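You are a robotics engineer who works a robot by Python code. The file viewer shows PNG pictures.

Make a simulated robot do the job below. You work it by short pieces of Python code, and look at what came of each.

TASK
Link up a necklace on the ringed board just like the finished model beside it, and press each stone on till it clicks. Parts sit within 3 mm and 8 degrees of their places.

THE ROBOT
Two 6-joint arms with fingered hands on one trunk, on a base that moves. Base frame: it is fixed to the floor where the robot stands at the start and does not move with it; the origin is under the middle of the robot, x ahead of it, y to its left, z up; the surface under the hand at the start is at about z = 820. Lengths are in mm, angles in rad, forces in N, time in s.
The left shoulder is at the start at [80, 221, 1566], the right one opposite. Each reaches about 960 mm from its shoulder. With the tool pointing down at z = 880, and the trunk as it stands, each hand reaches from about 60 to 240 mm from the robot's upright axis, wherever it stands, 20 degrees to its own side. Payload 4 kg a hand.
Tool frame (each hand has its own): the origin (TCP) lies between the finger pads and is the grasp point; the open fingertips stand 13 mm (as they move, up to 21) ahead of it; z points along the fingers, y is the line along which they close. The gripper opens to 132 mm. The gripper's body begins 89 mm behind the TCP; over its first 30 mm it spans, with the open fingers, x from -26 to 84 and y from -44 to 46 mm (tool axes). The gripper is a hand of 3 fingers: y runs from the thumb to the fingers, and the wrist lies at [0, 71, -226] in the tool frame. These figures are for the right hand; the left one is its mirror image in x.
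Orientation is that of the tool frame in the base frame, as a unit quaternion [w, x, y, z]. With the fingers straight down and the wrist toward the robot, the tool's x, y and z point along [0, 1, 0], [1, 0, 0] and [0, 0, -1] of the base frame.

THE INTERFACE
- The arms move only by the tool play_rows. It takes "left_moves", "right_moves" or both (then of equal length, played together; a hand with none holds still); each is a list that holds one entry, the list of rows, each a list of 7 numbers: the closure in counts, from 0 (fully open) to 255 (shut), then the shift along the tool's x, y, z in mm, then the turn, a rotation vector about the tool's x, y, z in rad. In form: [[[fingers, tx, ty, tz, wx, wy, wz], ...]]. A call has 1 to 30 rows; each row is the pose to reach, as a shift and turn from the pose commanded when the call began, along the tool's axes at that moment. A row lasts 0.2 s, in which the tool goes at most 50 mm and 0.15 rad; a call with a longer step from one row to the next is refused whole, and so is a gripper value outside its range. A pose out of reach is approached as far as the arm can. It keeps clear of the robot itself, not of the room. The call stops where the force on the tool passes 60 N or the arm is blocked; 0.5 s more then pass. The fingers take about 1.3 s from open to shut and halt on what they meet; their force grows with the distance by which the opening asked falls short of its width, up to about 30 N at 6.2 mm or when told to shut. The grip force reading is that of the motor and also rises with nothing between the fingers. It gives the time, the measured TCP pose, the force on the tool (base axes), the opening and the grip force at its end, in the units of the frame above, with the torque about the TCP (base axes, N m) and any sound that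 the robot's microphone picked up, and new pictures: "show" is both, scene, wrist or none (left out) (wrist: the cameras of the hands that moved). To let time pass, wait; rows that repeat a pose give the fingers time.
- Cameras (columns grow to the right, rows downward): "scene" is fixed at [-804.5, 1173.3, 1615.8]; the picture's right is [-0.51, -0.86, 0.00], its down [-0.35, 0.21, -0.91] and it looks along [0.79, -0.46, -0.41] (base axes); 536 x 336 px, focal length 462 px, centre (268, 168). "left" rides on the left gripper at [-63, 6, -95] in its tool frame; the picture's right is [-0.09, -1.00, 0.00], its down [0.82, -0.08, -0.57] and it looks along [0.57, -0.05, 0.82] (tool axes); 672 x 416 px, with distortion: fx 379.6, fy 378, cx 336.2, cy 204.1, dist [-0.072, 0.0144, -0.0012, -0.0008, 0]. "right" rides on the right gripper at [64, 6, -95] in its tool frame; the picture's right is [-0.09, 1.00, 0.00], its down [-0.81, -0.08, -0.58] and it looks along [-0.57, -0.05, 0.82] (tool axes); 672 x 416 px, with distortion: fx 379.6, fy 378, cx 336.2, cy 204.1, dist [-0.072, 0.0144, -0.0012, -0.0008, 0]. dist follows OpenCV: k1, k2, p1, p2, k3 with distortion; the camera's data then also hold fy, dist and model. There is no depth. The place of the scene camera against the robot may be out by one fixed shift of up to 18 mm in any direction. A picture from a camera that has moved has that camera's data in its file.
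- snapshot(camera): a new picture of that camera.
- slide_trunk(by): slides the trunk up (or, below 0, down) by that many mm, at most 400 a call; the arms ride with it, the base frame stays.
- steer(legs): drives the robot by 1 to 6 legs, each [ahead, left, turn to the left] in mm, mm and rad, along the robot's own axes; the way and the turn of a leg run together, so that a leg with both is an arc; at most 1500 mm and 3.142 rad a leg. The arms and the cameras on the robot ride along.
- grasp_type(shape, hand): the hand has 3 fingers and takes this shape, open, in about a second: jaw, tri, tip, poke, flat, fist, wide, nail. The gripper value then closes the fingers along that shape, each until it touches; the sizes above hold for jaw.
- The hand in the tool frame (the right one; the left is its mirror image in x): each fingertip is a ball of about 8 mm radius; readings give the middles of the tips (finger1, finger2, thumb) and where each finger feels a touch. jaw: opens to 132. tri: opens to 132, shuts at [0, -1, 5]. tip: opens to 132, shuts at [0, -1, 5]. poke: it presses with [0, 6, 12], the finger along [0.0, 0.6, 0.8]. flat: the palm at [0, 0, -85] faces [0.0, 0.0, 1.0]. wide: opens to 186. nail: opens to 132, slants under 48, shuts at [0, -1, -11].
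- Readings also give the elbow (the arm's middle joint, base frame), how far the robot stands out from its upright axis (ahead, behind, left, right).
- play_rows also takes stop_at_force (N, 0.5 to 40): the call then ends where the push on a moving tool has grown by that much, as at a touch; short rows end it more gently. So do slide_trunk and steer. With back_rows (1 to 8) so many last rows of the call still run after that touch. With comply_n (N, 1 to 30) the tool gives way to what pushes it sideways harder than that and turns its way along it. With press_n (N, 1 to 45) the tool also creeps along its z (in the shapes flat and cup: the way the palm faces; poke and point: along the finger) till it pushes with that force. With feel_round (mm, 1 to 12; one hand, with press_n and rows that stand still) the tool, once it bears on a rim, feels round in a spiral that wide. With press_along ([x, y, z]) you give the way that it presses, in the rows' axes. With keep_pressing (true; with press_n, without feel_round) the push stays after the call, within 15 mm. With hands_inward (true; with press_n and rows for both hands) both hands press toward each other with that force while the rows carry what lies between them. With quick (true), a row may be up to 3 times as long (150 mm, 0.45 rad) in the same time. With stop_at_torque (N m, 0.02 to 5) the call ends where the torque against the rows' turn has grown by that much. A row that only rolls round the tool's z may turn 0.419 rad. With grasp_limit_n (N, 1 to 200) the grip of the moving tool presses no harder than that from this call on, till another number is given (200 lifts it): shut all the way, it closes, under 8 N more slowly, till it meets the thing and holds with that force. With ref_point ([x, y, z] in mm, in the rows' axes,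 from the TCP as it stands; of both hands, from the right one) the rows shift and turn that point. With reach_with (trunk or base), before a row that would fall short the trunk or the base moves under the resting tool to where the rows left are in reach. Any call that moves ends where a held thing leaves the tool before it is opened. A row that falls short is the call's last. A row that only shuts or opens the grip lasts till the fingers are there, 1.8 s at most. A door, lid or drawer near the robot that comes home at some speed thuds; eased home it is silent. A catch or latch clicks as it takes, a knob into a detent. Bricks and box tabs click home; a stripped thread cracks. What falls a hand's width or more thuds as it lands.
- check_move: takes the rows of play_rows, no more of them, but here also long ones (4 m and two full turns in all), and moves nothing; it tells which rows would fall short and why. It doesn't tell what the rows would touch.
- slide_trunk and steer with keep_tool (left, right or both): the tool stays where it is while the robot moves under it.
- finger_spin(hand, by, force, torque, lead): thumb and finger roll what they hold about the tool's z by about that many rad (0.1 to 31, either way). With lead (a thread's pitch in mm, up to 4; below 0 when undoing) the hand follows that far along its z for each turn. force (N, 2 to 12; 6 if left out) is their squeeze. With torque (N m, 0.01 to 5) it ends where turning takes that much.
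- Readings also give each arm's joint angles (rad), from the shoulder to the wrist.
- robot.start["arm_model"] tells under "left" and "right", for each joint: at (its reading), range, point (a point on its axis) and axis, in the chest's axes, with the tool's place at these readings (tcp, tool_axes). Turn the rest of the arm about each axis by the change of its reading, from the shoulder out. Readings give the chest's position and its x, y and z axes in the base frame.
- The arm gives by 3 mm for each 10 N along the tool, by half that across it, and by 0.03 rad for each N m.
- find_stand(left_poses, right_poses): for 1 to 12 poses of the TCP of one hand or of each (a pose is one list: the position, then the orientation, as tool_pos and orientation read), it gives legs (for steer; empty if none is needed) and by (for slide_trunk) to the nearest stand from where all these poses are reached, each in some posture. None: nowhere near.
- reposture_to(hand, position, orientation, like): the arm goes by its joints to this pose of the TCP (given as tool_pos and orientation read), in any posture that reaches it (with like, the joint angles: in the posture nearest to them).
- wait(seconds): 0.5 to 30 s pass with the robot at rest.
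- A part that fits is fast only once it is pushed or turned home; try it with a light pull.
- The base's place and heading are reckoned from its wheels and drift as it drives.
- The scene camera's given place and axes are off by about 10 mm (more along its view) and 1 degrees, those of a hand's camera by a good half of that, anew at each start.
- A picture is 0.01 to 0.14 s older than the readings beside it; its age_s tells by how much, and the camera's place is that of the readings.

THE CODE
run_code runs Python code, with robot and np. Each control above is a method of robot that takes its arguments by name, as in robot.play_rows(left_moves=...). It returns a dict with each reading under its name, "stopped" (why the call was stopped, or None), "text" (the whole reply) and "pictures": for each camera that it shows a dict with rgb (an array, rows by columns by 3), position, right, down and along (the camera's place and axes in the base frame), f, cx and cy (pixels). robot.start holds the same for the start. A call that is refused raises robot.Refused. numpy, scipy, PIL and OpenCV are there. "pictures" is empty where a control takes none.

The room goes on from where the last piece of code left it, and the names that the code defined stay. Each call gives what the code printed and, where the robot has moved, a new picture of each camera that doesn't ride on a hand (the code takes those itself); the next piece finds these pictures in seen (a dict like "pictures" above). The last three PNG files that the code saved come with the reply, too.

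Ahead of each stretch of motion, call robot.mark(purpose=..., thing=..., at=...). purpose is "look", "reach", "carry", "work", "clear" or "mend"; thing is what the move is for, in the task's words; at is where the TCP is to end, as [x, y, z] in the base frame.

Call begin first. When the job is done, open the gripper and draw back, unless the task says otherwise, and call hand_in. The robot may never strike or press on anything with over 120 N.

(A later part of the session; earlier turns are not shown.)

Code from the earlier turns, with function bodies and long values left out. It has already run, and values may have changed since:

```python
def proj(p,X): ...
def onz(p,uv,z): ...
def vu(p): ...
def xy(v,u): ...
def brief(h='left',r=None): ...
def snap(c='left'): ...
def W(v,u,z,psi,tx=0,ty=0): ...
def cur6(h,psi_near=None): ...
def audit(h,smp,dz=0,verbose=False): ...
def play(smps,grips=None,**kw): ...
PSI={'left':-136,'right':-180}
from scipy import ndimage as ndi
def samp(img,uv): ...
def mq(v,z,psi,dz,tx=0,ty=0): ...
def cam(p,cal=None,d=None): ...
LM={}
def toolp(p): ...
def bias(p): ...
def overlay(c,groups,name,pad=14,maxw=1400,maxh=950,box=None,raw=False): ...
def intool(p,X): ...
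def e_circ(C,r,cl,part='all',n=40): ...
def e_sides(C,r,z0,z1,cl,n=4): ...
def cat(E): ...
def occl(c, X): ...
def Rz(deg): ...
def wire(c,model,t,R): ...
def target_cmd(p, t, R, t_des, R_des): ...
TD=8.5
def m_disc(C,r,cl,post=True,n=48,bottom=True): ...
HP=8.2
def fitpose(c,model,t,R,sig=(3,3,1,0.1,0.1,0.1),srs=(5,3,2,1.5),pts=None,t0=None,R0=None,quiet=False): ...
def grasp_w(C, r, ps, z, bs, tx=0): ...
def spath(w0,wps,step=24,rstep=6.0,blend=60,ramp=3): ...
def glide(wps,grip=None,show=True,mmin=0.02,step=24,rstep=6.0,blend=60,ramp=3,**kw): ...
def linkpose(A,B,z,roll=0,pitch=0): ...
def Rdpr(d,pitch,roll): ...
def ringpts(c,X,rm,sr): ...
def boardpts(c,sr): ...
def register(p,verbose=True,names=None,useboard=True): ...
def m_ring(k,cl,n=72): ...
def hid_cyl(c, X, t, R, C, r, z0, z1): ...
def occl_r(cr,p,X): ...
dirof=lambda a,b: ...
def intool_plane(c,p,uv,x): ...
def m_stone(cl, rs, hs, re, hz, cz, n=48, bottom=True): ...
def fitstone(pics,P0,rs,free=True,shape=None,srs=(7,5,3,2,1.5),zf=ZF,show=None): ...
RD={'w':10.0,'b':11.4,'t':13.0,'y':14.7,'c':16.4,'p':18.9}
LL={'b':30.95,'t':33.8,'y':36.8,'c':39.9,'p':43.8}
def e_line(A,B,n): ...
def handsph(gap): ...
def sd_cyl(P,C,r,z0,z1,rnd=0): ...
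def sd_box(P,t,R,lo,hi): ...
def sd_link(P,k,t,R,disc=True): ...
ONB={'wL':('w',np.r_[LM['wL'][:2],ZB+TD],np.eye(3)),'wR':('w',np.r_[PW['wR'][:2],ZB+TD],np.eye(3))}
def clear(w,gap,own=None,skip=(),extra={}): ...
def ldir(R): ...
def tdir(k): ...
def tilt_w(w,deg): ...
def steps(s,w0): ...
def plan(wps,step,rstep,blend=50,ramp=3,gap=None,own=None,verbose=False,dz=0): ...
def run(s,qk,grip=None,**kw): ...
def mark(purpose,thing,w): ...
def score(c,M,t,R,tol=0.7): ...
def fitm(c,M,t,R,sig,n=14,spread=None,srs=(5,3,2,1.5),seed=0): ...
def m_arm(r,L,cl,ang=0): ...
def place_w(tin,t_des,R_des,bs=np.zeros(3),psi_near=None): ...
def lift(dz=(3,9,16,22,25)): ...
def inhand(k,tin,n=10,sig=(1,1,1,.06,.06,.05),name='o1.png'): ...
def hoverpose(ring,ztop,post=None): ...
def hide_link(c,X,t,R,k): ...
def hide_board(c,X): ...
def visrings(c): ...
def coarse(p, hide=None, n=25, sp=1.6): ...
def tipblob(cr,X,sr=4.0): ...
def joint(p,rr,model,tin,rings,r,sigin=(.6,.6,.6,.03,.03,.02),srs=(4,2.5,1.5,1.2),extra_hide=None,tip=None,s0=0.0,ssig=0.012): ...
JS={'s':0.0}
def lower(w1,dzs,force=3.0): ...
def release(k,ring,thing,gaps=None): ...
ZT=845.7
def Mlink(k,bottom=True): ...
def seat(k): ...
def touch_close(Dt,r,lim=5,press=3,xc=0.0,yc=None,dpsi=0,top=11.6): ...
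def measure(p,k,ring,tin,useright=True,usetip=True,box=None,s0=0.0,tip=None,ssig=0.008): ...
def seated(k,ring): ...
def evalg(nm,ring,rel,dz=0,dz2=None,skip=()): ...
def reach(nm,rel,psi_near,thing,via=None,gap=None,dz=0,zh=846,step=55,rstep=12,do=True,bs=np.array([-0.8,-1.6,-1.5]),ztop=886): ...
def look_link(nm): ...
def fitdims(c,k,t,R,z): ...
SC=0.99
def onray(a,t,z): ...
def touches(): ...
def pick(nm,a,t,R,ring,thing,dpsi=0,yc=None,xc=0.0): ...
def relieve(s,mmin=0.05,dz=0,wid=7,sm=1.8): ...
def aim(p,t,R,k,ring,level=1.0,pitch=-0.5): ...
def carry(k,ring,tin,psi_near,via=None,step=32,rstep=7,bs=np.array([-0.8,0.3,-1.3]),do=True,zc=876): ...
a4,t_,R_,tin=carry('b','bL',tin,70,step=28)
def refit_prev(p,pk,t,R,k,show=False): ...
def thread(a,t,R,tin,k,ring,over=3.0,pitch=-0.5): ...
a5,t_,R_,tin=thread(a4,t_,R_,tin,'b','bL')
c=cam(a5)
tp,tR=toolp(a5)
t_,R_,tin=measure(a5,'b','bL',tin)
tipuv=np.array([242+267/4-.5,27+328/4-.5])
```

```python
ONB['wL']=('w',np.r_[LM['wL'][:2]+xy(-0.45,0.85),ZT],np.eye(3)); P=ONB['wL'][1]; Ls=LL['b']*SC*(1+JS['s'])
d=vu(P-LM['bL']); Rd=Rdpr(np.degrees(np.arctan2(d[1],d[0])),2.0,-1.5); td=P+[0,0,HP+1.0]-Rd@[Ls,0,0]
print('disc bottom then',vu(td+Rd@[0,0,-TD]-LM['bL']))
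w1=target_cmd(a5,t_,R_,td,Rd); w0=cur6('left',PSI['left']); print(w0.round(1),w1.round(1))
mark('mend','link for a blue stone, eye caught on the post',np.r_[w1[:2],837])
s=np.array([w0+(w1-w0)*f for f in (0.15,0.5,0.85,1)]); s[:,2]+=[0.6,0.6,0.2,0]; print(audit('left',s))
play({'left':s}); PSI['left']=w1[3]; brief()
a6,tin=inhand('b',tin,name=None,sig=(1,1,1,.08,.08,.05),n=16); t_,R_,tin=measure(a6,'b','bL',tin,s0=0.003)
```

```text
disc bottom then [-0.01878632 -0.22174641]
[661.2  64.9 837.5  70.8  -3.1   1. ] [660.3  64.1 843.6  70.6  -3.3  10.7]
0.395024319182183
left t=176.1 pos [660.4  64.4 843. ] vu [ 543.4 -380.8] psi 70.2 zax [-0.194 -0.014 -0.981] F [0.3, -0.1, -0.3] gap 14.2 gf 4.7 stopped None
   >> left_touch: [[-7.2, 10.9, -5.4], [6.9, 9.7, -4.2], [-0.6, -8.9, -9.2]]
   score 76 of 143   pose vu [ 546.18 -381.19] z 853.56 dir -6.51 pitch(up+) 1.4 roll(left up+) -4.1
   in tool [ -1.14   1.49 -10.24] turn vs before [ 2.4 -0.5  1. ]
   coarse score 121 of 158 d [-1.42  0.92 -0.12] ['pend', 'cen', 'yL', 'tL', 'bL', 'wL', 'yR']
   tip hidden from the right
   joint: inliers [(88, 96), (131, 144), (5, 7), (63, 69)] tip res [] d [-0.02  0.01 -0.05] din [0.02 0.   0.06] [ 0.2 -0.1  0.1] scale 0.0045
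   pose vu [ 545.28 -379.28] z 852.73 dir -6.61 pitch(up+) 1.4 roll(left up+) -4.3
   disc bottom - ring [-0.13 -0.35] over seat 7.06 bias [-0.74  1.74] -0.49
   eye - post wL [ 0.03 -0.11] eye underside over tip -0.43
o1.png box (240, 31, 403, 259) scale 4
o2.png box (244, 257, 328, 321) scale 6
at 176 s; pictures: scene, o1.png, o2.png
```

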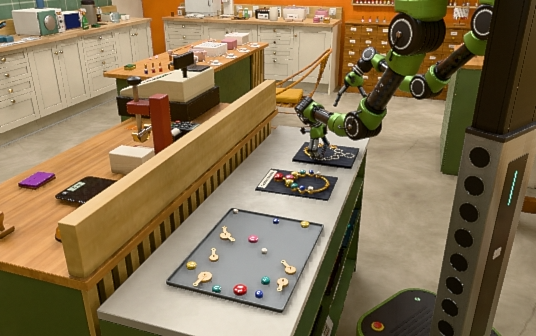

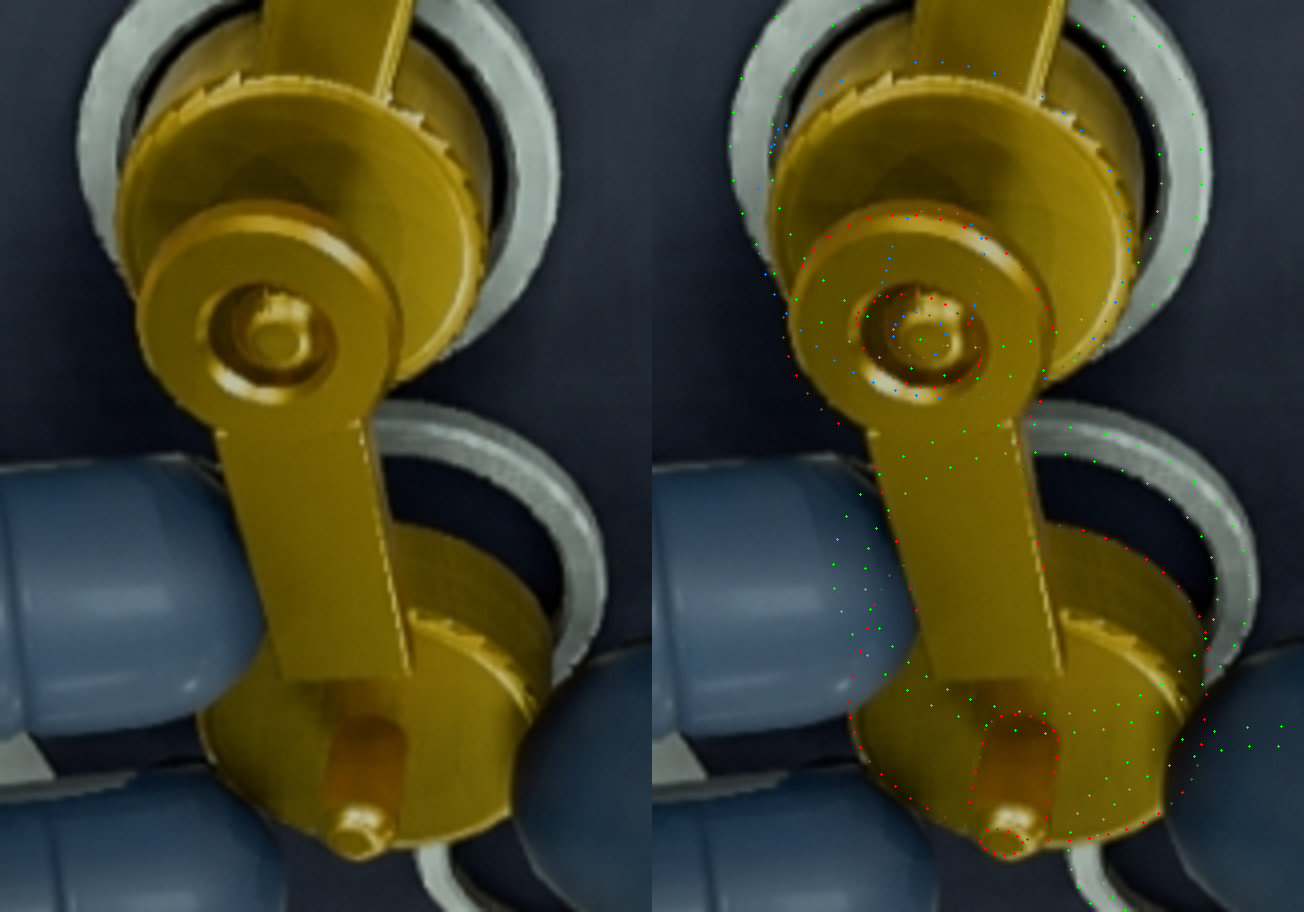

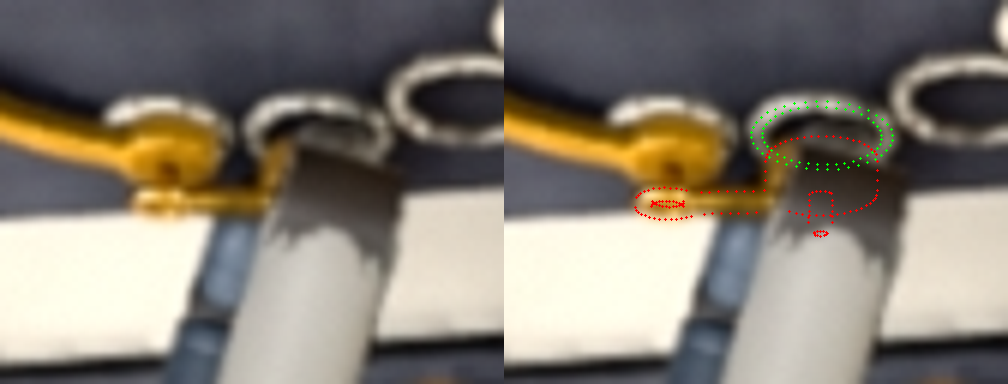

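```python
w1=cur6('left',PSI['left']); w1[:2]+=xy(0.1,0.1)
lower(w1,np.array([1.0,2.5,4.0,5.0,5.8]),force=2.5)
a6,tin=inhand('b',tin,name=None,sig=(1,1,1,.08,.08,.05),n=16); t_,R_,tin=measure(a6,'b','bL',tin,s0=0.003)
```

```text
left t=177.4 pos [659.5  64.4 838.3] vu [ 542.7 -380.2] psi 70.2 zax [-0.194 -0.014 -0.981] F [-0.4, -0.2, -0.8] gap 14.2 gf 5.0 stopped None
   >> left_touch: [[-7.3, 11.1, -5.4], [6.3, 10.4, -3.6], [0.6, -9.3, -10.4]]
   score 71 of 143   pose vu [ 545.47 -381.19] z 848.44 dir -6.72 pitch(up+) -0.3 roll(left up+) -3.8
   in tool [ -1.34   1.58 -10.49] turn vs before [-0.2  1.9  0.3]
   coarse score 103 of 142 d [-1.16  1.31  0.78] ['pend', 'cen', 'yL', 'tL', 'bL', 'wL', 'yR']
   tip hidden from the right
   joint: inliers [(79, 98), (107, 129), (9, 18), (44, 58)] tip res [] d [-0.02  0.01  0.02] din [-0.   -0.01 -0.04] [ 0.1  0.  -0. ] scale 0.0047
   pose vu [ 545.47 -379.13] z 848.47 dir -6.79 pitch(up+) -0.4 roll(left up+) -3.8
   disc bottom - ring [-0.2 -0.1] over seat 2.79 bias [-0.9   1.81] 0.76
   eye - post wL [ 0.23 -0.07] eye underside over tip -5.63
o1.png box (236, 40, 403, 259) scale 4
o2.png box (244, 254, 328, 318) scale 6
at 177 s; pictures: scene, o1.png, o2.png
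```

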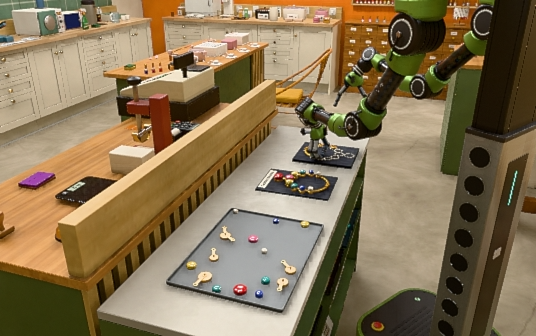

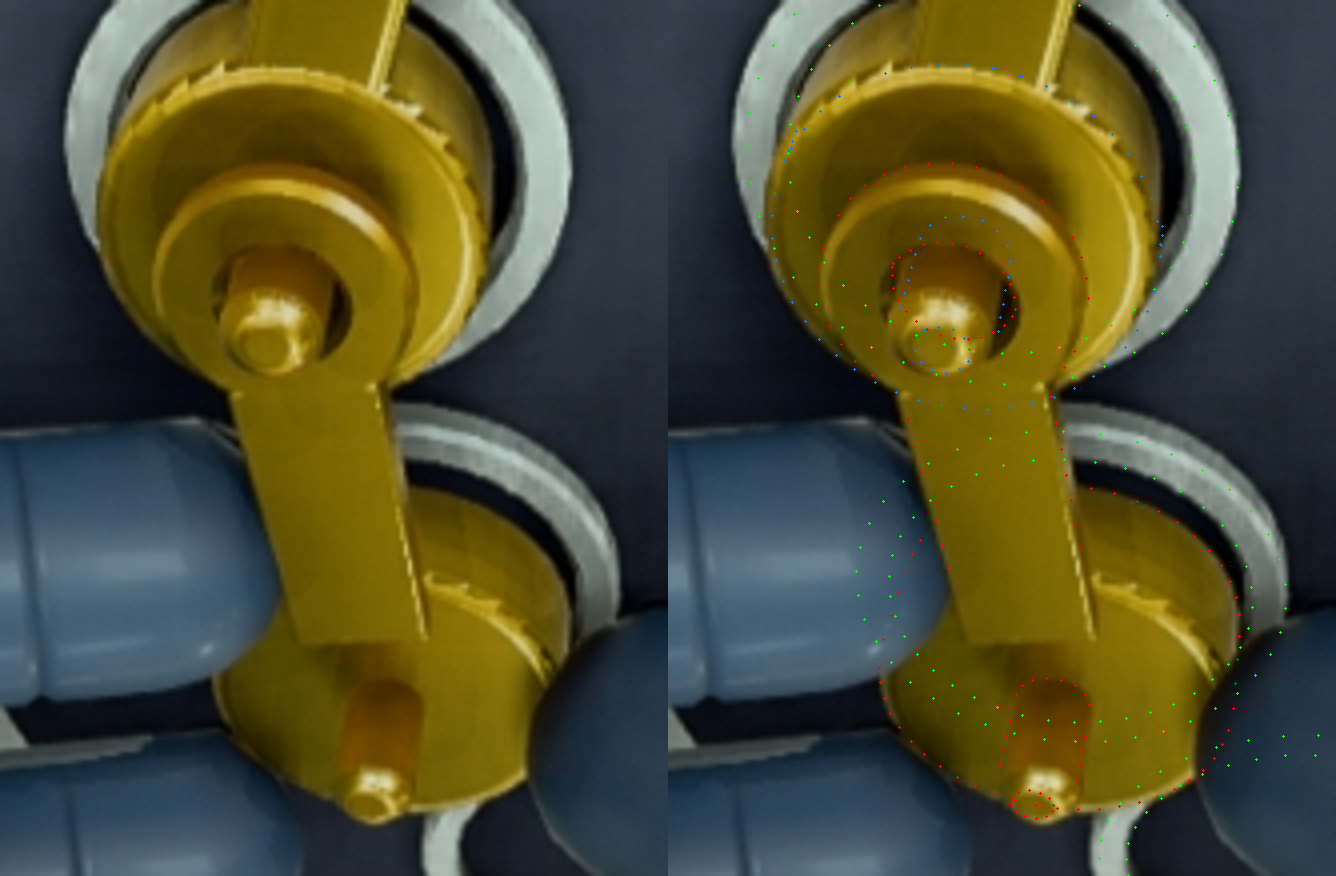

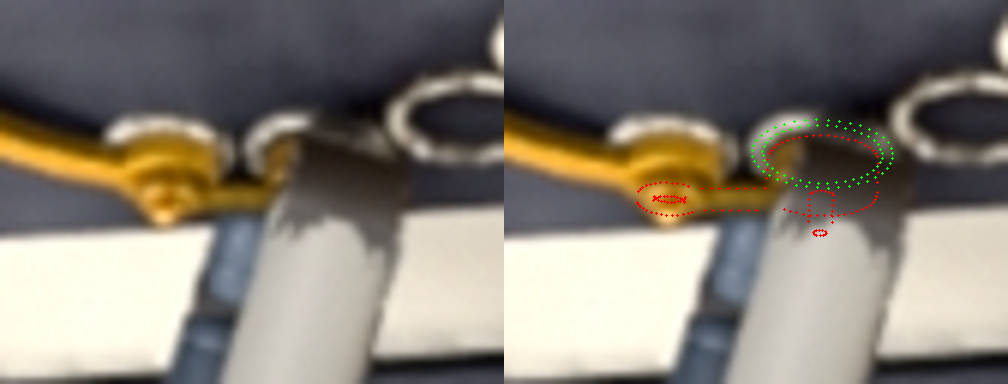

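```python
w1=cur6('left',PSI['left']); w1[:2]+=xy(0.15,0.05)
lower(w1,np.array([0.8,1.6,2.1]),force=2.5)
a7=release('b','bL','link for a blue stone')
```

```text
left t=178.6 pos [660.1  63.5 835.9] vu [ 542.6 -381.2] psi 70.2 zax [-0.191 -0.015 -0.981] F [-0.4, 0.2, 0.7] gap 14.4 gf 5.3 stopped stopped in row 3 (left hand): the force on the tool changed by as much as was asked; the commanded pose now lies on the row's line, as far along as the tool got
   >> left_touch: [[-7.6, 10.6, -5.2], [7.1, 9.5, -4.2], [0.7, -9.1, -10.4]]
left t=179.8 pos [661.7  63.8 838.2] vu [ 544.  -382.1] psi 70.3 zax [-0.196 -0.014 -0.981] F [-0.6, 1.0, 0.4] gap 27.2 gf 0.0 stopped None
   coarse score 163 of 214 d [-2.09  1.03  0.77] ['pend', 'cen', 'yL', 'tL', 'bL', 'wL', 'yR']
   score 82 of 145   pose vu [ 545.09 -378.76] z 845.68 dir -6.21 pitch(up+) 1.5 roll(left up+) -0.9
   disc - ring [-0.44  0.83] top over seat -0.02
o1.png box (244, 55, 399, 254) scale 4
   score 77 of 145   pose vu [ 545.3  -378.87] z 845.70 dir -6.10 pitch(up+) 0.0 roll(left up+) 0.0
o2.png box (244, 252, 328, 316) scale 6
at 180 s; pictures: scene, o1.png, o2.png
```

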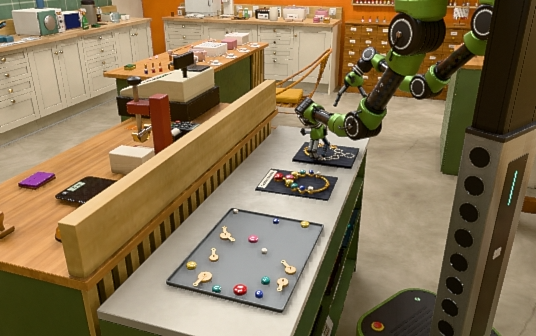

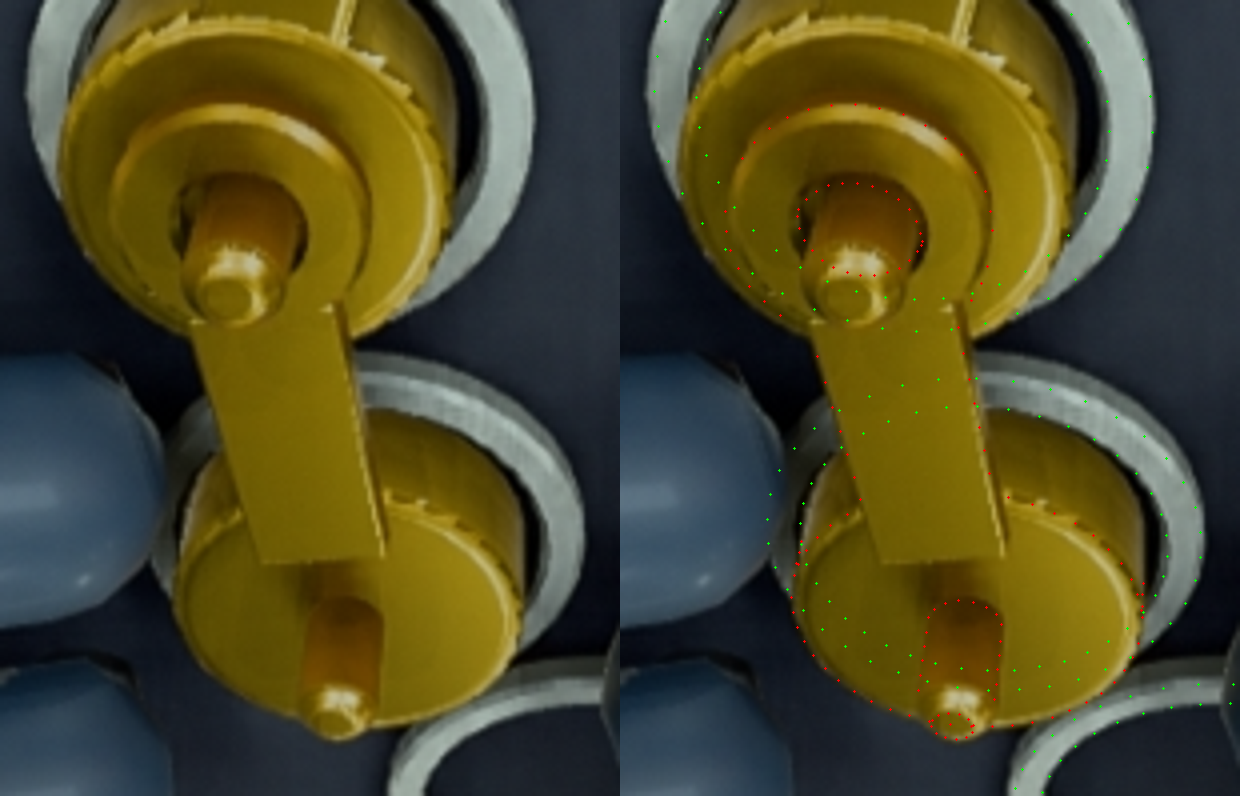

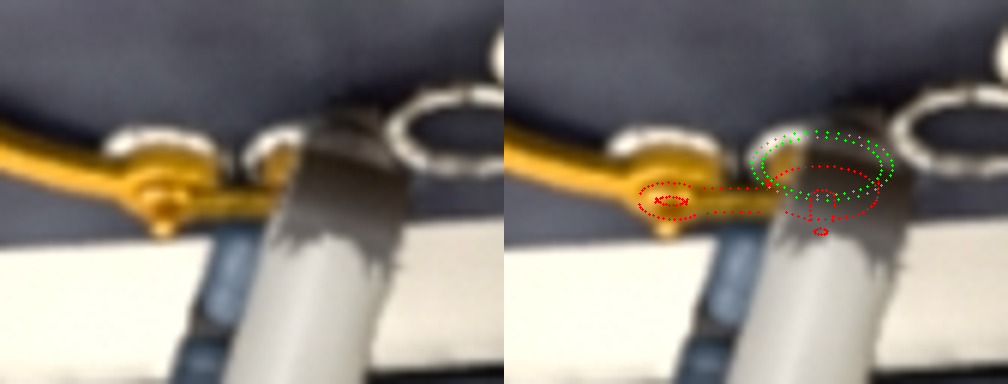

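```python
def Bmean(psi): a=np.radians(psi+15); return np.r_[xy(-0.5+1.3*np.cos(a),0.1+1.3*np.sin(a)),-0.7]
a,t_,R_,Dt=reach('l4',-135,164,'link for a teal stone',step=46,rstep=8)
```

```text
rows 24 margin 0.24 max step 45 mm 0.091 rad
   least clearance ('BwL', 3.3) at row 0
   over the model z>= 886.0
left t=185.6 pos [230.6 753.7 846.2] vu [665.5 422.3] psi -196.0 zax [ 0.003 -0.002 -1.   ] F [-0.3, -0.4, 1.2] gap 31.8 gf 0.2 stopped None
   score 78 of 145   pose vu [667.07 420.88] z 834.70 dir -63.47 pitch(up+) 0.0 roll(left up+) -0.0
   in tool [ 0.6  -2.18 12.1 ] rel -132.5 [-1.9 -2.5 -0.7]
o1.png box (100, 10, 572, 400) scale 2
at 186 s; pictures: scene, o1.png
```

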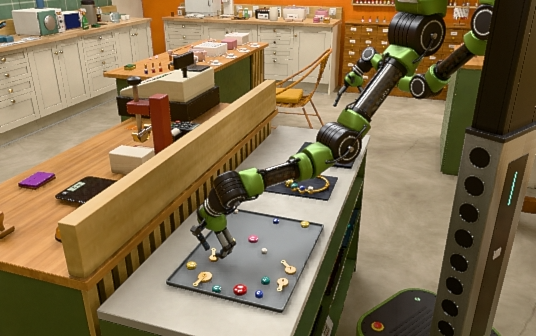

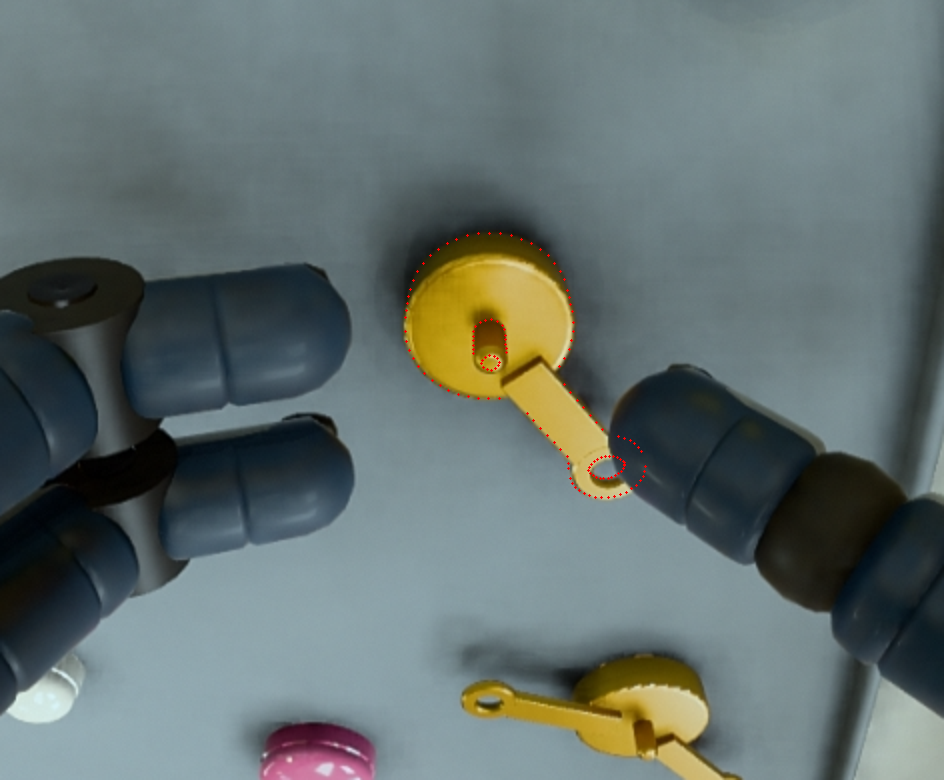

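```python
a3,tin=pick('l4',a,t_,R_,'tL','link for a teal stone, eye onto the left blue post',dpsi=-1.0)
```

```text
left t=188.0 pos [235.7 755.9 823.6] vu [670.8 420.7] psi -196.9 zax [ 0.004 -0.001 -1.   ] F [0.3, -0.5, 1.4] gap 32.1 gf 0.1 stopped stopped in row 8 (left hand): the force on the tool changed by as much as was asked; the commanded pose now lies on the row's line, as far along as the tool got
   >> left_touch: [-, -, [-1.3, -23.7, -2.3]]
left t=190.3 pos [236.  755.6 823.3] vu [670.8 420.3] psi -196.9 zax [ 0.002 -0.001 -1.   ] F [0.4, 0.5, 3.2] gap 19.5 gf 5.0 stopped None
   >> left_touch: [[-7.0, 12.5, -7.1], [7.4, 11.8, -7.2], [0.3, -13.1, -9.2]]
[[-11.7, 17.2, -11.3], [12.0, 16.3, -11.1], [-0.1, -18.7, -13.2]]
left t=191.8 pos [234.4 755.5 845.8] vu [669.5 421.2] psi -196.9 zax [ 0.002 -0.001 -1.   ] F [-0.6, 0.0, 0.0] gap 19.4 gf 5.1 stopped None
   >> left_touch: [[-7.1, 12.0, -6.4], [7.6, 12.0, -6.8], [0.4, -12.2, -10.9]]
   score 84 of 142   pose vu [668.81 421.22] z 857.74 dir -63.68 pitch(up+) 1.5 roll(left up+) 0.7
   in tool [ -0.57   0.51 -11.66] turn vs before [1.7 0.6 0.3]
o1.png box (254, 130, 460, 342) scale 2
at 192 s; pictures: scene, o1.png
```

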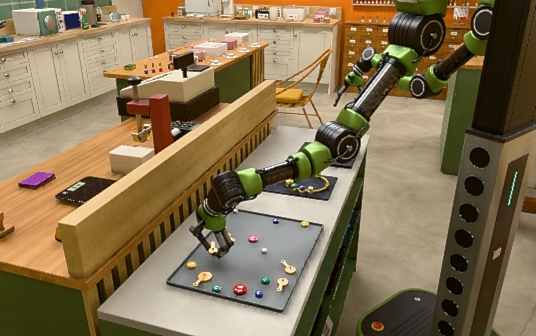

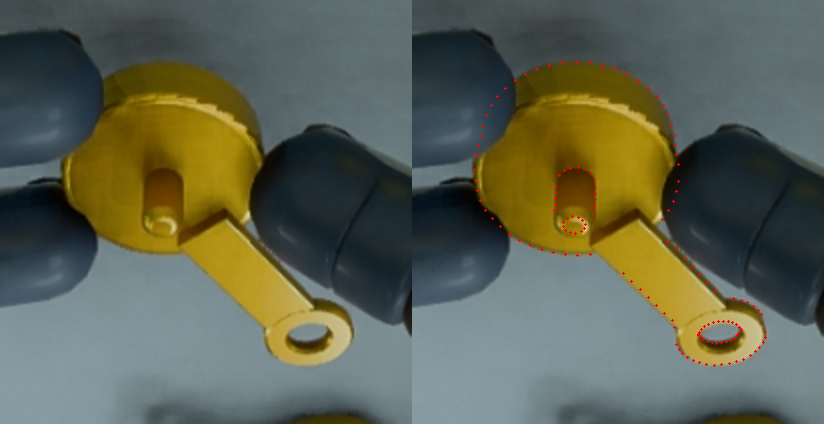

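```python
print(PSI)
wh=place_w(tin,*hoverpose('tL',ZT+HP+4.5),bs=Bmean(-115),psi_near=-115); print(wh.round(1),vu(wh),mq(vu(wh),wh[2],wh[3],0,wh[4],wh[5]))
B=wh.copy(); B[2]=872; B[:2]+=xy(3,6); B[3]+=1
for via in ([W(675,385,874,152),W(680,-100,886,-25)],[W(680,385,874,152),W(700,100,880,35),W(660,-170,886,-50)]):
    s,m,qk=plan(via+[B,wh],step=36,rstep=12,blend=60,ramp=4,gap=19,verbose=True)
```

```text
{'left': np.float64(162.92514641342856), 'right': -180}
[ 6.438e+02  3.950e+01  8.474e+02 -1.140e+02 -1.500e+00 -5.000e-01] [ 514.54907412 -388.871284  ] (np.float64(0.06688613120619591), np.float64(-1.0995907358219195))
   tilt up to 34 deg
[671. 419.] [850. 162.   0.  -0.] [ 1.38  0.63  0.    0.86  0.67 -1.21  1.87] 0.25
[672. 410.] [856. 160.   0.  -1.] [ 1.37  0.6   0.    0.92  0.67 -1.26  1.86] 0.29
[674. 390.] [868. 153.   1.  -2.] [ 1.35  0.55  0.    1.03  0.68 -1.35  1.81] 0.34
[675. 358.] [874. 142.   1.  -4.] [ 1.31  0.5   0.    1.13  0.7  -1.46  1.7 ] 0.39
[676. 326.] [875. 130.   1.  -6.] [ 1.28  0.45  0.    1.21  0.72 -1.57  1.57] 0.43
[676. 294.] [876. 119.  -0.  -9.] [ 1.23  0.41  0.    1.29  0.72 -1.66  1.43] 0.35
[676. 262.] [877. 107.  -2. -11.] [ 1.18  0.36  0.    1.36  0.7  -1.73  1.3 ] 0.27
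[677. 230.] [878.  95.  -5. -14.] [ 1.13  0.31  0.    1.44  0.67 -1.8   1.16] 0.21
[677. 198.] [879.  84.  -8. -16.] [ 1.07  0.27  0.    1.5   0.63 -1.85  1.02] 0.15
[677. 166.] [879.  72. -12. -17.] [ 1.    0.23  0.    1.56  0.57 -1.89  0.88] 0.11
[678. 134.] [880.  60. -17. -18.] [ 0.93  0.19  0.    1.62  0.51 -1.92  0.73] 0.09
[678. 102.] [881.  49. -21. -17.] [ 0.85  0.15  0.    1.67  0.43 -1.94  0.59] 0.07
[678.  70.] [882.  37. -26. -15.] [ 0.77  0.13  0.    1.7   0.35 -1.94  0.46] 0.07
[679.  37.] [883.  25. -29. -13.] [ 0.68  0.11  0.    1.73  0.27 -1.94  0.33] 0.06
[679.   5.] [883.  13. -32.  -9.] [ 0.59  0.1   0.    1.74  0.18 -1.95  0.21] 0.06
[679. -27.] [884.   2. -34.  -4.] [ 0.51  0.1   0.    1.74  0.08 -1.95  0.1 ] 0.06
[679. -59.] [885. -10. -34.   0.] [ 0.42  0.11  0.    1.73 -0.01 -1.95 -0.02] 0.06
[674. -92.] [885. -22. -34.   5.] [ 0.33  0.12  0.    1.73 -0.1  -1.94 -0.14] 0.07
[ 663. -125.] [884. -33. -32.   9.] [ 0.23  0.11  0.    1.73 -0.18 -1.94 -0.24] 0.07
[ 647. -157.] [883. -43. -31.  12.] [ 0.15  0.1   0.    1.74 -0.24 -1.93 -0.33] 0.07
[ 630. -187.] [882. -52. -28.  14.] [ 0.06  0.1   0.    1.74 -0.3  -1.93 -0.41] 0.07
[ 613. -218.] [880. -62. -26.  15.] [-0.02  0.11  0.    1.73 -0.36 -1.93 -0.5 ] 0.07
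[ 595. -248.] [879. -71. -22.  16.] [-0.11  0.12  0.    1.7  -0.41 -1.94 -0.59] 0.07
[ 578. -278.] [877. -81. -19.  16.] [-0.19  0.15  0.    1.66 -0.46 -1.94 -0.69] 0.06
[ 560. -309.] [876. -90. -15.  15.] [-0.27  0.2   0.    1.6  -0.5  -1.95 -0.8 ] 0.06
[ 543. -339.] [ 874. -100.  -11.   12.] [-0.34  0.25  0.    1.52 -0.55 -1.95 -0.91] 0.06
[ 526. -368.] [ 870. -108.   -7.    9.] [-0.4   0.32  0.    1.41 -0.58 -1.94 -1.02] 0.06
[ 516. -386.] [ 860. -113.   -5.    5.] [-0.44  0.39  0.    1.28 -0.59 -1.93 -1.08] 0.08
[ 515. -388.] [ 849. -114.   -3.    2.] [-0.44  0.45  0.    1.16 -0.59 -1.93 -1.09] 0.08
[ 515. -389.] [ 847. -114.   -2.   -1.] [-0.44  0.48  0.    1.1  -0.59 -1.94 -1.1 ] 0.07
  audit: n 30 min margin 0.06 at 25 max joint step 0.14
   rows 30 margin 0.06 max step 35 mm 0.210 rad
   least clearance ('BbL', 10.8) at row 29
   over the model z>= 876.0
   tilt up to 34 deg
[672. 419.] [850. 162.   0.  -0.] [ 1.38  0.63  0.    0.86  0.67 -1.21  1.87] 0.25
[674. 410.] [856. 160.   0.  -1.] [ 1.37  0.6   0.    0.91  0.67 -1.26  1.86] 0.28
[678. 389.] [868. 153.   1.  -2.] [ 1.34  0.57  0.    1.01  0.68 -1.34  1.8 ] 0.33
[682. 360.] [874. 142.   1.  -4.] [ 1.31  0.53  0.    1.1   0.71 -1.46  1.68] 0.37
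[684. 330.] [875. 130.   1.  -6.] [ 1.27  0.49  0.    1.16  0.72 -1.56  1.54] 0.41
[686. 301.] [876. 118.  -0.  -9.] [ 1.23  0.45  0.    1.23  0.71 -1.65  1.4 ] 0.36
[688. 272.] [876. 106.  -2. -11.] [ 1.18  0.41  0.    1.29  0.69 -1.73  1.26] 0.28
[690. 243.] [877.  94.  -5. -14.] [ 1.13  0.37  0.    1.35  0.66 -1.8   1.11] 0.21
[692. 213.] [878.  82.  -9. -15.] [ 1.07  0.33  0.    1.41  0.61 -1.86  0.96] 0.15
[694. 184.] [878.  70. -13. -17.] [ 1.01  0.29  0.    1.47  0.54 -1.9   0.81] 0.11
[696. 155.] [879.  58. -18. -16.] [ 0.94  0.26  0.    1.52  0.46 -1.93  0.66] 0.08
[698. 125.] [879.  46. -23. -15.] [ 0.87  0.23  0.    1.57  0.38 -1.94  0.51] 0.07
[697.  92.] [880.  34. -27. -13.] [ 0.79  0.19  0.    1.62  0.29 -1.94  0.38] 0.06
[693.  57.] [881.  22. -31. -10.] [ 0.7   0.16  0.    1.67  0.2  -1.95  0.25] 0.06
[688.  21.] [882.  10. -33.  -6.] [ 0.61  0.13  0.    1.7   0.12 -1.94  0.14] 0.06
[683. -14.] [883.  -1. -34.  -2.] [ 0.52  0.11  0.    1.73  0.04 -1.94  0.03] 0.06
[678. -50.] [883. -12. -34.   2.] [ 0.42  0.11  0.    1.74 -0.05 -1.94 -0.07] 0.06
[673. -85.] [884. -23. -33.   6.] [ 0.33  0.11  0.    1.73 -0.13 -1.95 -0.17] 0.06
[ 667. -121.] [885. -35. -31.  10.] [ 0.24  0.13  0.    1.72 -0.21 -1.95 -0.28] 0.06
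[ 658. -156.] [885. -45. -29.  13.] [ 0.15  0.14  0.    1.7  -0.28 -1.94 -0.38] 0.06
[ 644. -189.] [884. -56. -26.  15.] [ 0.06  0.15  0.    1.68 -0.35 -1.94 -0.48] 0.07
[ 626. -220.] [883. -65. -23.  16.] [-0.02  0.16  0.    1.67 -0.4  -1.94 -0.57] 0.07
[ 607. -250.] [881. -74. -20.  16.] [-0.1   0.17  0.    1.65 -0.44 -1.95 -0.65] 0.06
[ 587. -280.] [879. -83. -17.  16.] [-0.18  0.19  0.    1.62 -0.48 -1.95 -0.74] 0.06
[ 567. -310.] [877. -91. -13.  14.] [-0.26  0.22  0.    1.57 -0.52 -1.95 -0.84] 0.06
[ 547. -340.] [ 875. -100.  -10.   12.] [-0.33  0.27  0.    1.5  -0.56 -1.95 -0.94] 0.05
[ 528. -367.] [ 871. -108.   -7.    8.] [-0.4   0.33  0.    1.4  -0.58 -1.95 -1.03] 0.06
[ 516. -385.] [ 861. -113.   -4.    5.] [-0.44  0.4   0.    1.28 -0.59 -1.93 -1.09] 0.07
[ 515. -388.] [ 850. -114.   -3.    1.] [-0.44  0.45  0.    1.16 -0.59 -1.93 -1.09] 0.08
[ 515. -389.] [ 847. -114.   -2.   -1.] [-0.44  0.48  0.    1.1  -0.59 -1.94 -1.1 ] 0.07
  audit: n 30 min margin 0.05 at 25 max joint step 0.15
   rows 30 margin 0.05 max step 36 mm 0.216 rad
   least clearance ('BbL', 10.8) at row 29
   over the model z>= 877.0
at 192 s; pictures: none, as the robot has not moved
```

```python
s,m,qk=plan([W(675,385,874,152),W(680,-100,886,-25),B,wh],step=36,rstep=12,blend=60,ramp=4,gap=19)
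run(s,qk); a4,tin=inhand('t',tin,name=None); t_,R_,tin=measure(a4,'t','tL',tin); refit_prev(a4,'bL',t_,R_,'t',show=True)
```

```text
tilt up to 34 deg
   rows 30 margin 0.06 max step 35 mm 0.210 rad
   least clearance ('BbL', 10.8) at row 29
   over the model z>= 876.0
left t=199.0 pos [644.5  39.7 847.9] vu [ 515.3 -389.2] psi -113.9 zax [ 0.003 -0.036 -0.999] F [0.2, 0.9, -0.8] gap 19.1 gf 5.4 stopped None
   >> left_touch: [[-7.1, 11.0, -6.9], [8.4, 10.6, -7.0], [1.2, -12.5, -10.4]]
   score 72 of 144   pose vu [ 514.33 -388.77] z 859.79 dir 19.00 pitch(up+) -1.4 roll(left up+) 0.0
   in tool [ -1.     0.22 -11.66] turn vs before [-0.5 -1.1  0.3]
   coarse score 224 of 310 d [0.61 0.37 0.25] ['pend', 'cen', 'yL', 'tL', 'bL', 'wL', 'yR', 'tR', 'bR', 'wR', 'clasp']
   tip blob [2.32 1.06] strength -2 predicted [320.37 295.61]
   not used
   joint: inliers [(76, 86), (235, 287), (11, 13), (43, 56)] tip res [] d [-0.01  0.03 -0.04] din [-0.02 -0.   -0.02] [-0.2  0.1  0. ] scale 0.0010
   pose vu [ 514.71 -388.54] z 859.35 dir 18.83 pitch(up+) -1.5 roll(left up+) -0.3
   disc bottom - ring [1.2  1.39] over seat 13.65 bias [ 0.88 -0.22] 0.31
   eye - post bL [1.1  1.14] eye underside over tip 4.60
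o1.png box (260, 144, 458, 324) scale 3
o2.png box (269, 259, 353, 323) scale 6
   post bL outline [2.26 0.17] edges [2.26 0.17] score 0/33 moved [ 2.5  -0.54]
o3.png box (377, 222, 447, 294) scale 6
at 199 s; pictures: scene, o1.png, o2.png, o3.png
```

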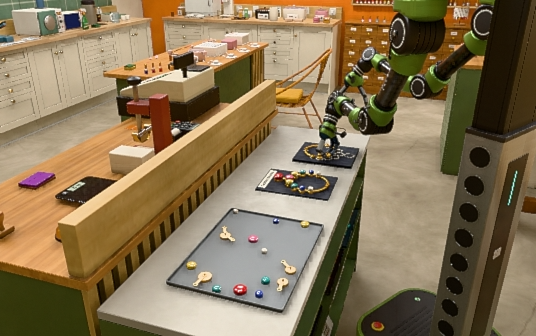

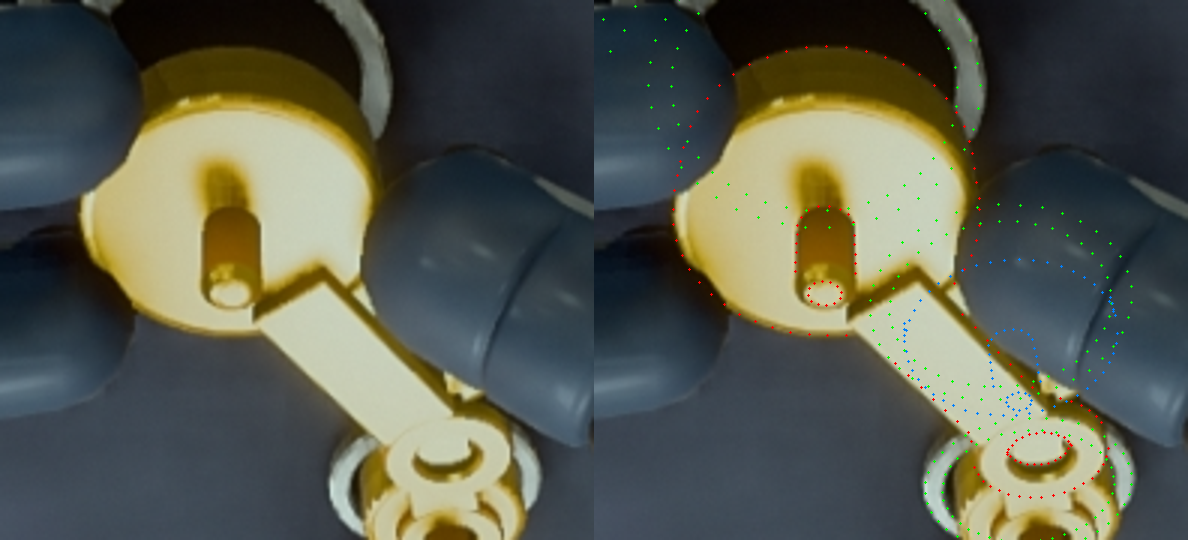

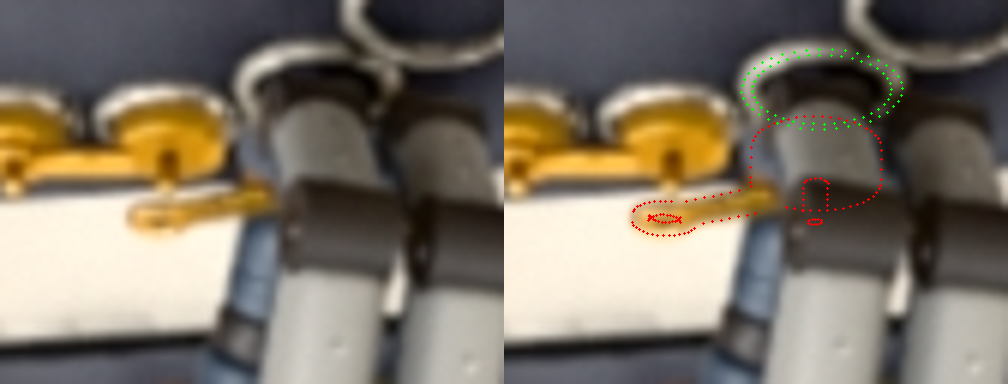

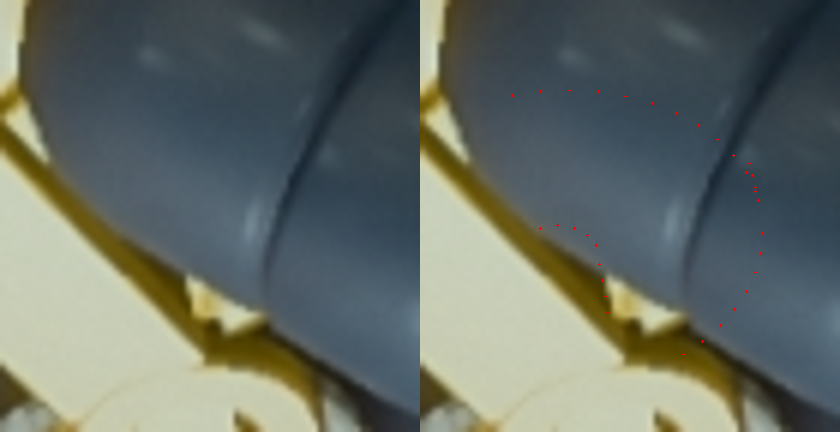

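```python
ONB['bL']=('b',np.r_[xy(545.3,-378.87),ZT],Rz(-6.1))
def approach(a,t,R,tin,k,ring,over=0.7,wb=0.55,pitch=-1.0,expect=None):
    w1,h=aim(a,t,R,k,ring,pitch=pitch); dr=wb*(Bmean(w1[3])-bias(a)[0]) if expect is None else np.r_[xy(*expect),0]
    w1[:2]-=dr[:2]; D=h-HP-over+LL[k]*np.sin(np.radians(pitch))*(k!='c')+0.5*dr[2]; print('   shift',vu(w1-cur6('left',PSI['left'])).round(2),'expected drift',vu(dr).round(2),w1[3:].round(1),'down %.1f'%D)
    lower(w1,np.array([0.25*D,0.7*D,D])); p=snap('left'); t,R,tin=measure(p,k,ring,tin,s0=JS['s']); return p,t,R,tin
a5,t_,R_,tin=approach(a4,t_,R_,tin,'t','tL',expect=(-0.7,-0.55))
```

```text
shift [-0.35 -0.77] expected drift [-0.7  -0.55] [-113.5   -1.    -0.4] down 4.2
left t=199.9 pos [645.3  38.3 842.1] vu [ 515.  -390.8] psi -113.3 zax [ 0.001 -0.02  -1.   ] F [0.9, -0.5, 0.1] gap 19.1 gf 4.4 stopped None
   >> left_touch: [[-7.0, 11.0, -7.6], [8.0, 11.0, -7.2], [1.5, -12.1, -10.1]]
   coarse score 195 of 271 d [0.22 0.16 0.8 ] ['cen', 'yL', 'tL', 'bL', 'wL', 'yR', 'tR', 'bR', 'wR', 'clasp']
code106:7: RuntimeWarning: invalid value encountered in divide
  return np.array([(w*xs).sum(),(w*ys).sum()])/w.sum()+[0,0.3],v[j]
   tip blob [nan nan] strength -0 predicted [321.3  291.36]
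   not used
   joint: inliers [(80, 93), (204, 251), (6, 6), (53, 61)] tip res [] d [-0.01  0.02 -0.  ] din [-0.05  0.   -0.07] [-0.1  0.1  0. ] scale -0.0003
   pose vu [ 513.33 -389.82] z 854.95 dir 19.44 pitch(up+) -0.8 roll(left up+) 0.3
   disc bottom - ring [-0.11  0.23] over seat 9.25 bias [ 0.06 -0.59] -0.12
   eye - post bL [-0.43  0.19] eye underside over tip 0.58
o1.png box (260, 144, 464, 324) scale 3
o2.png box (270, 255, 354, 319) scale 6
at 200 s; pictures: scene, o1.png, o2.png
```

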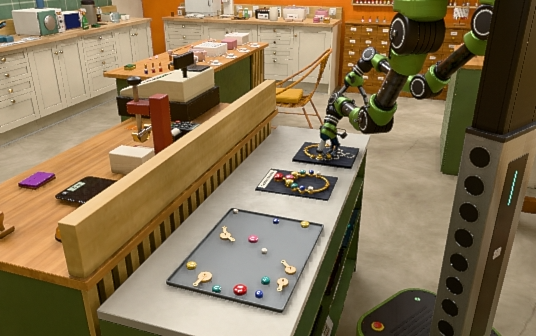

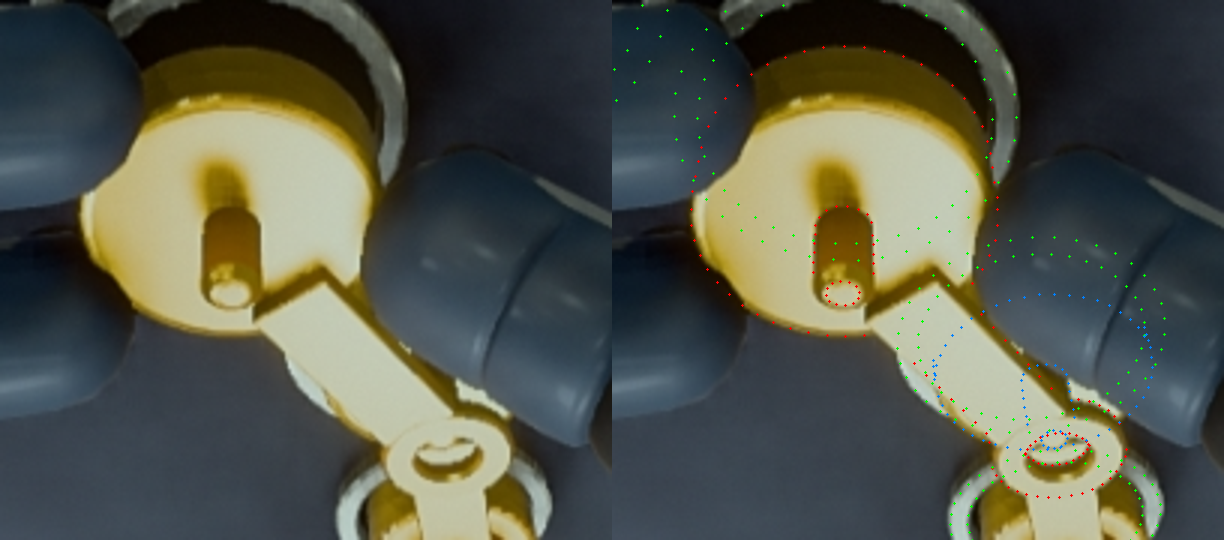

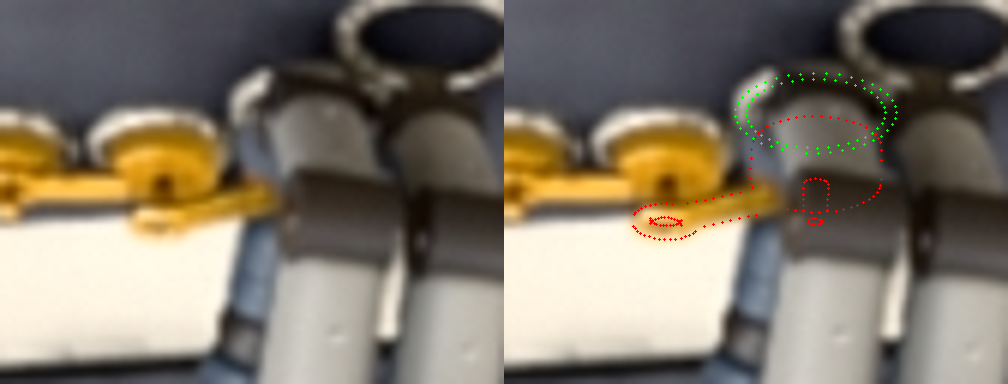

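```python
def setdown(shift,h,k,ring,tin,dpsi=0):
    w1=cur6('left',PSI['left']); w1[:2]+=xy(*shift); w1[3]+=dpsi; D=h-0.6
    lower(w1,np.array([0.5,1.6,0.45*D,0.7*D,0.88*D,D]),force=2.5)
    p,tin=inhand(k,tin,name=None,sig=(1,1,1,.08,.08,.05),n=12); t,R,tin=measure(p,k,ring,tin,s0=JS['s']); return p,t,R,tin
a6,t_,R_,tin=setdown((0.5,-0.05),9.25,'t','tL',tin)
```

```text
left t=201.9 pos [644.5  36.4 835.6] vu [ 513.1 -391.7] psi -113.3 zax [-0.002 -0.016 -1.   ] F [-0.2, -0.2, 0.0] gap 19.4 gf 5.1 stopped stopped in row 6 (left hand): the force on the tool changed by as much as was asked; the commanded pose now lies on the row's line, as far along as the tool got
   >> left_touch: [[-6.9, 10.8, -6.2], [7.0, 11.2, -6.1], [0.1, -13.3, -8.8]]
   score 69 of 144   pose vu [ 512.46 -389.92] z 847.44 dir 19.26 pitch(up+) 0.4 roll(left up+) -1.6
   in tool [ -1.19  -0.52 -11.5 ] turn vs before [-0.8  2.2  0.3]
   coarse score 122 of 182 d [ 0.77  0.34 -0.62] ['cen', 'yL', 'tL', 'bL', 'wL', 'yR', 'tR', 'bR', 'wR', 'clasp']
   tip blob [0.14 0.3 ] strength 0 predicted [321.46 285.52]
   not used
   joint: inliers [(76, 86), (130, 166), (4, 4), (51, 58)] tip res [] d [-0.01  0.04  0.01] din [-0.01 -0.   -0.01] [-0.3  0.2  0. ] scale -0.0010
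   pose vu [ 513.65 -389.42] z 846.92 dir 19.10 pitch(up+) 0.4 roll(left up+) -2.0
   disc bottom - ring [0.49 0.36] over seat 1.23 bias [-0.23 -0.86] -1.43
   eye - post bL [-0.06  0.39] eye underside over tip -6.76
o1.png box (263, 143, 470, 328) scale 3
o2.png box (270, 249, 354, 313) scale 6
at 202 s; pictures: scene, o1.png, o2.png
```

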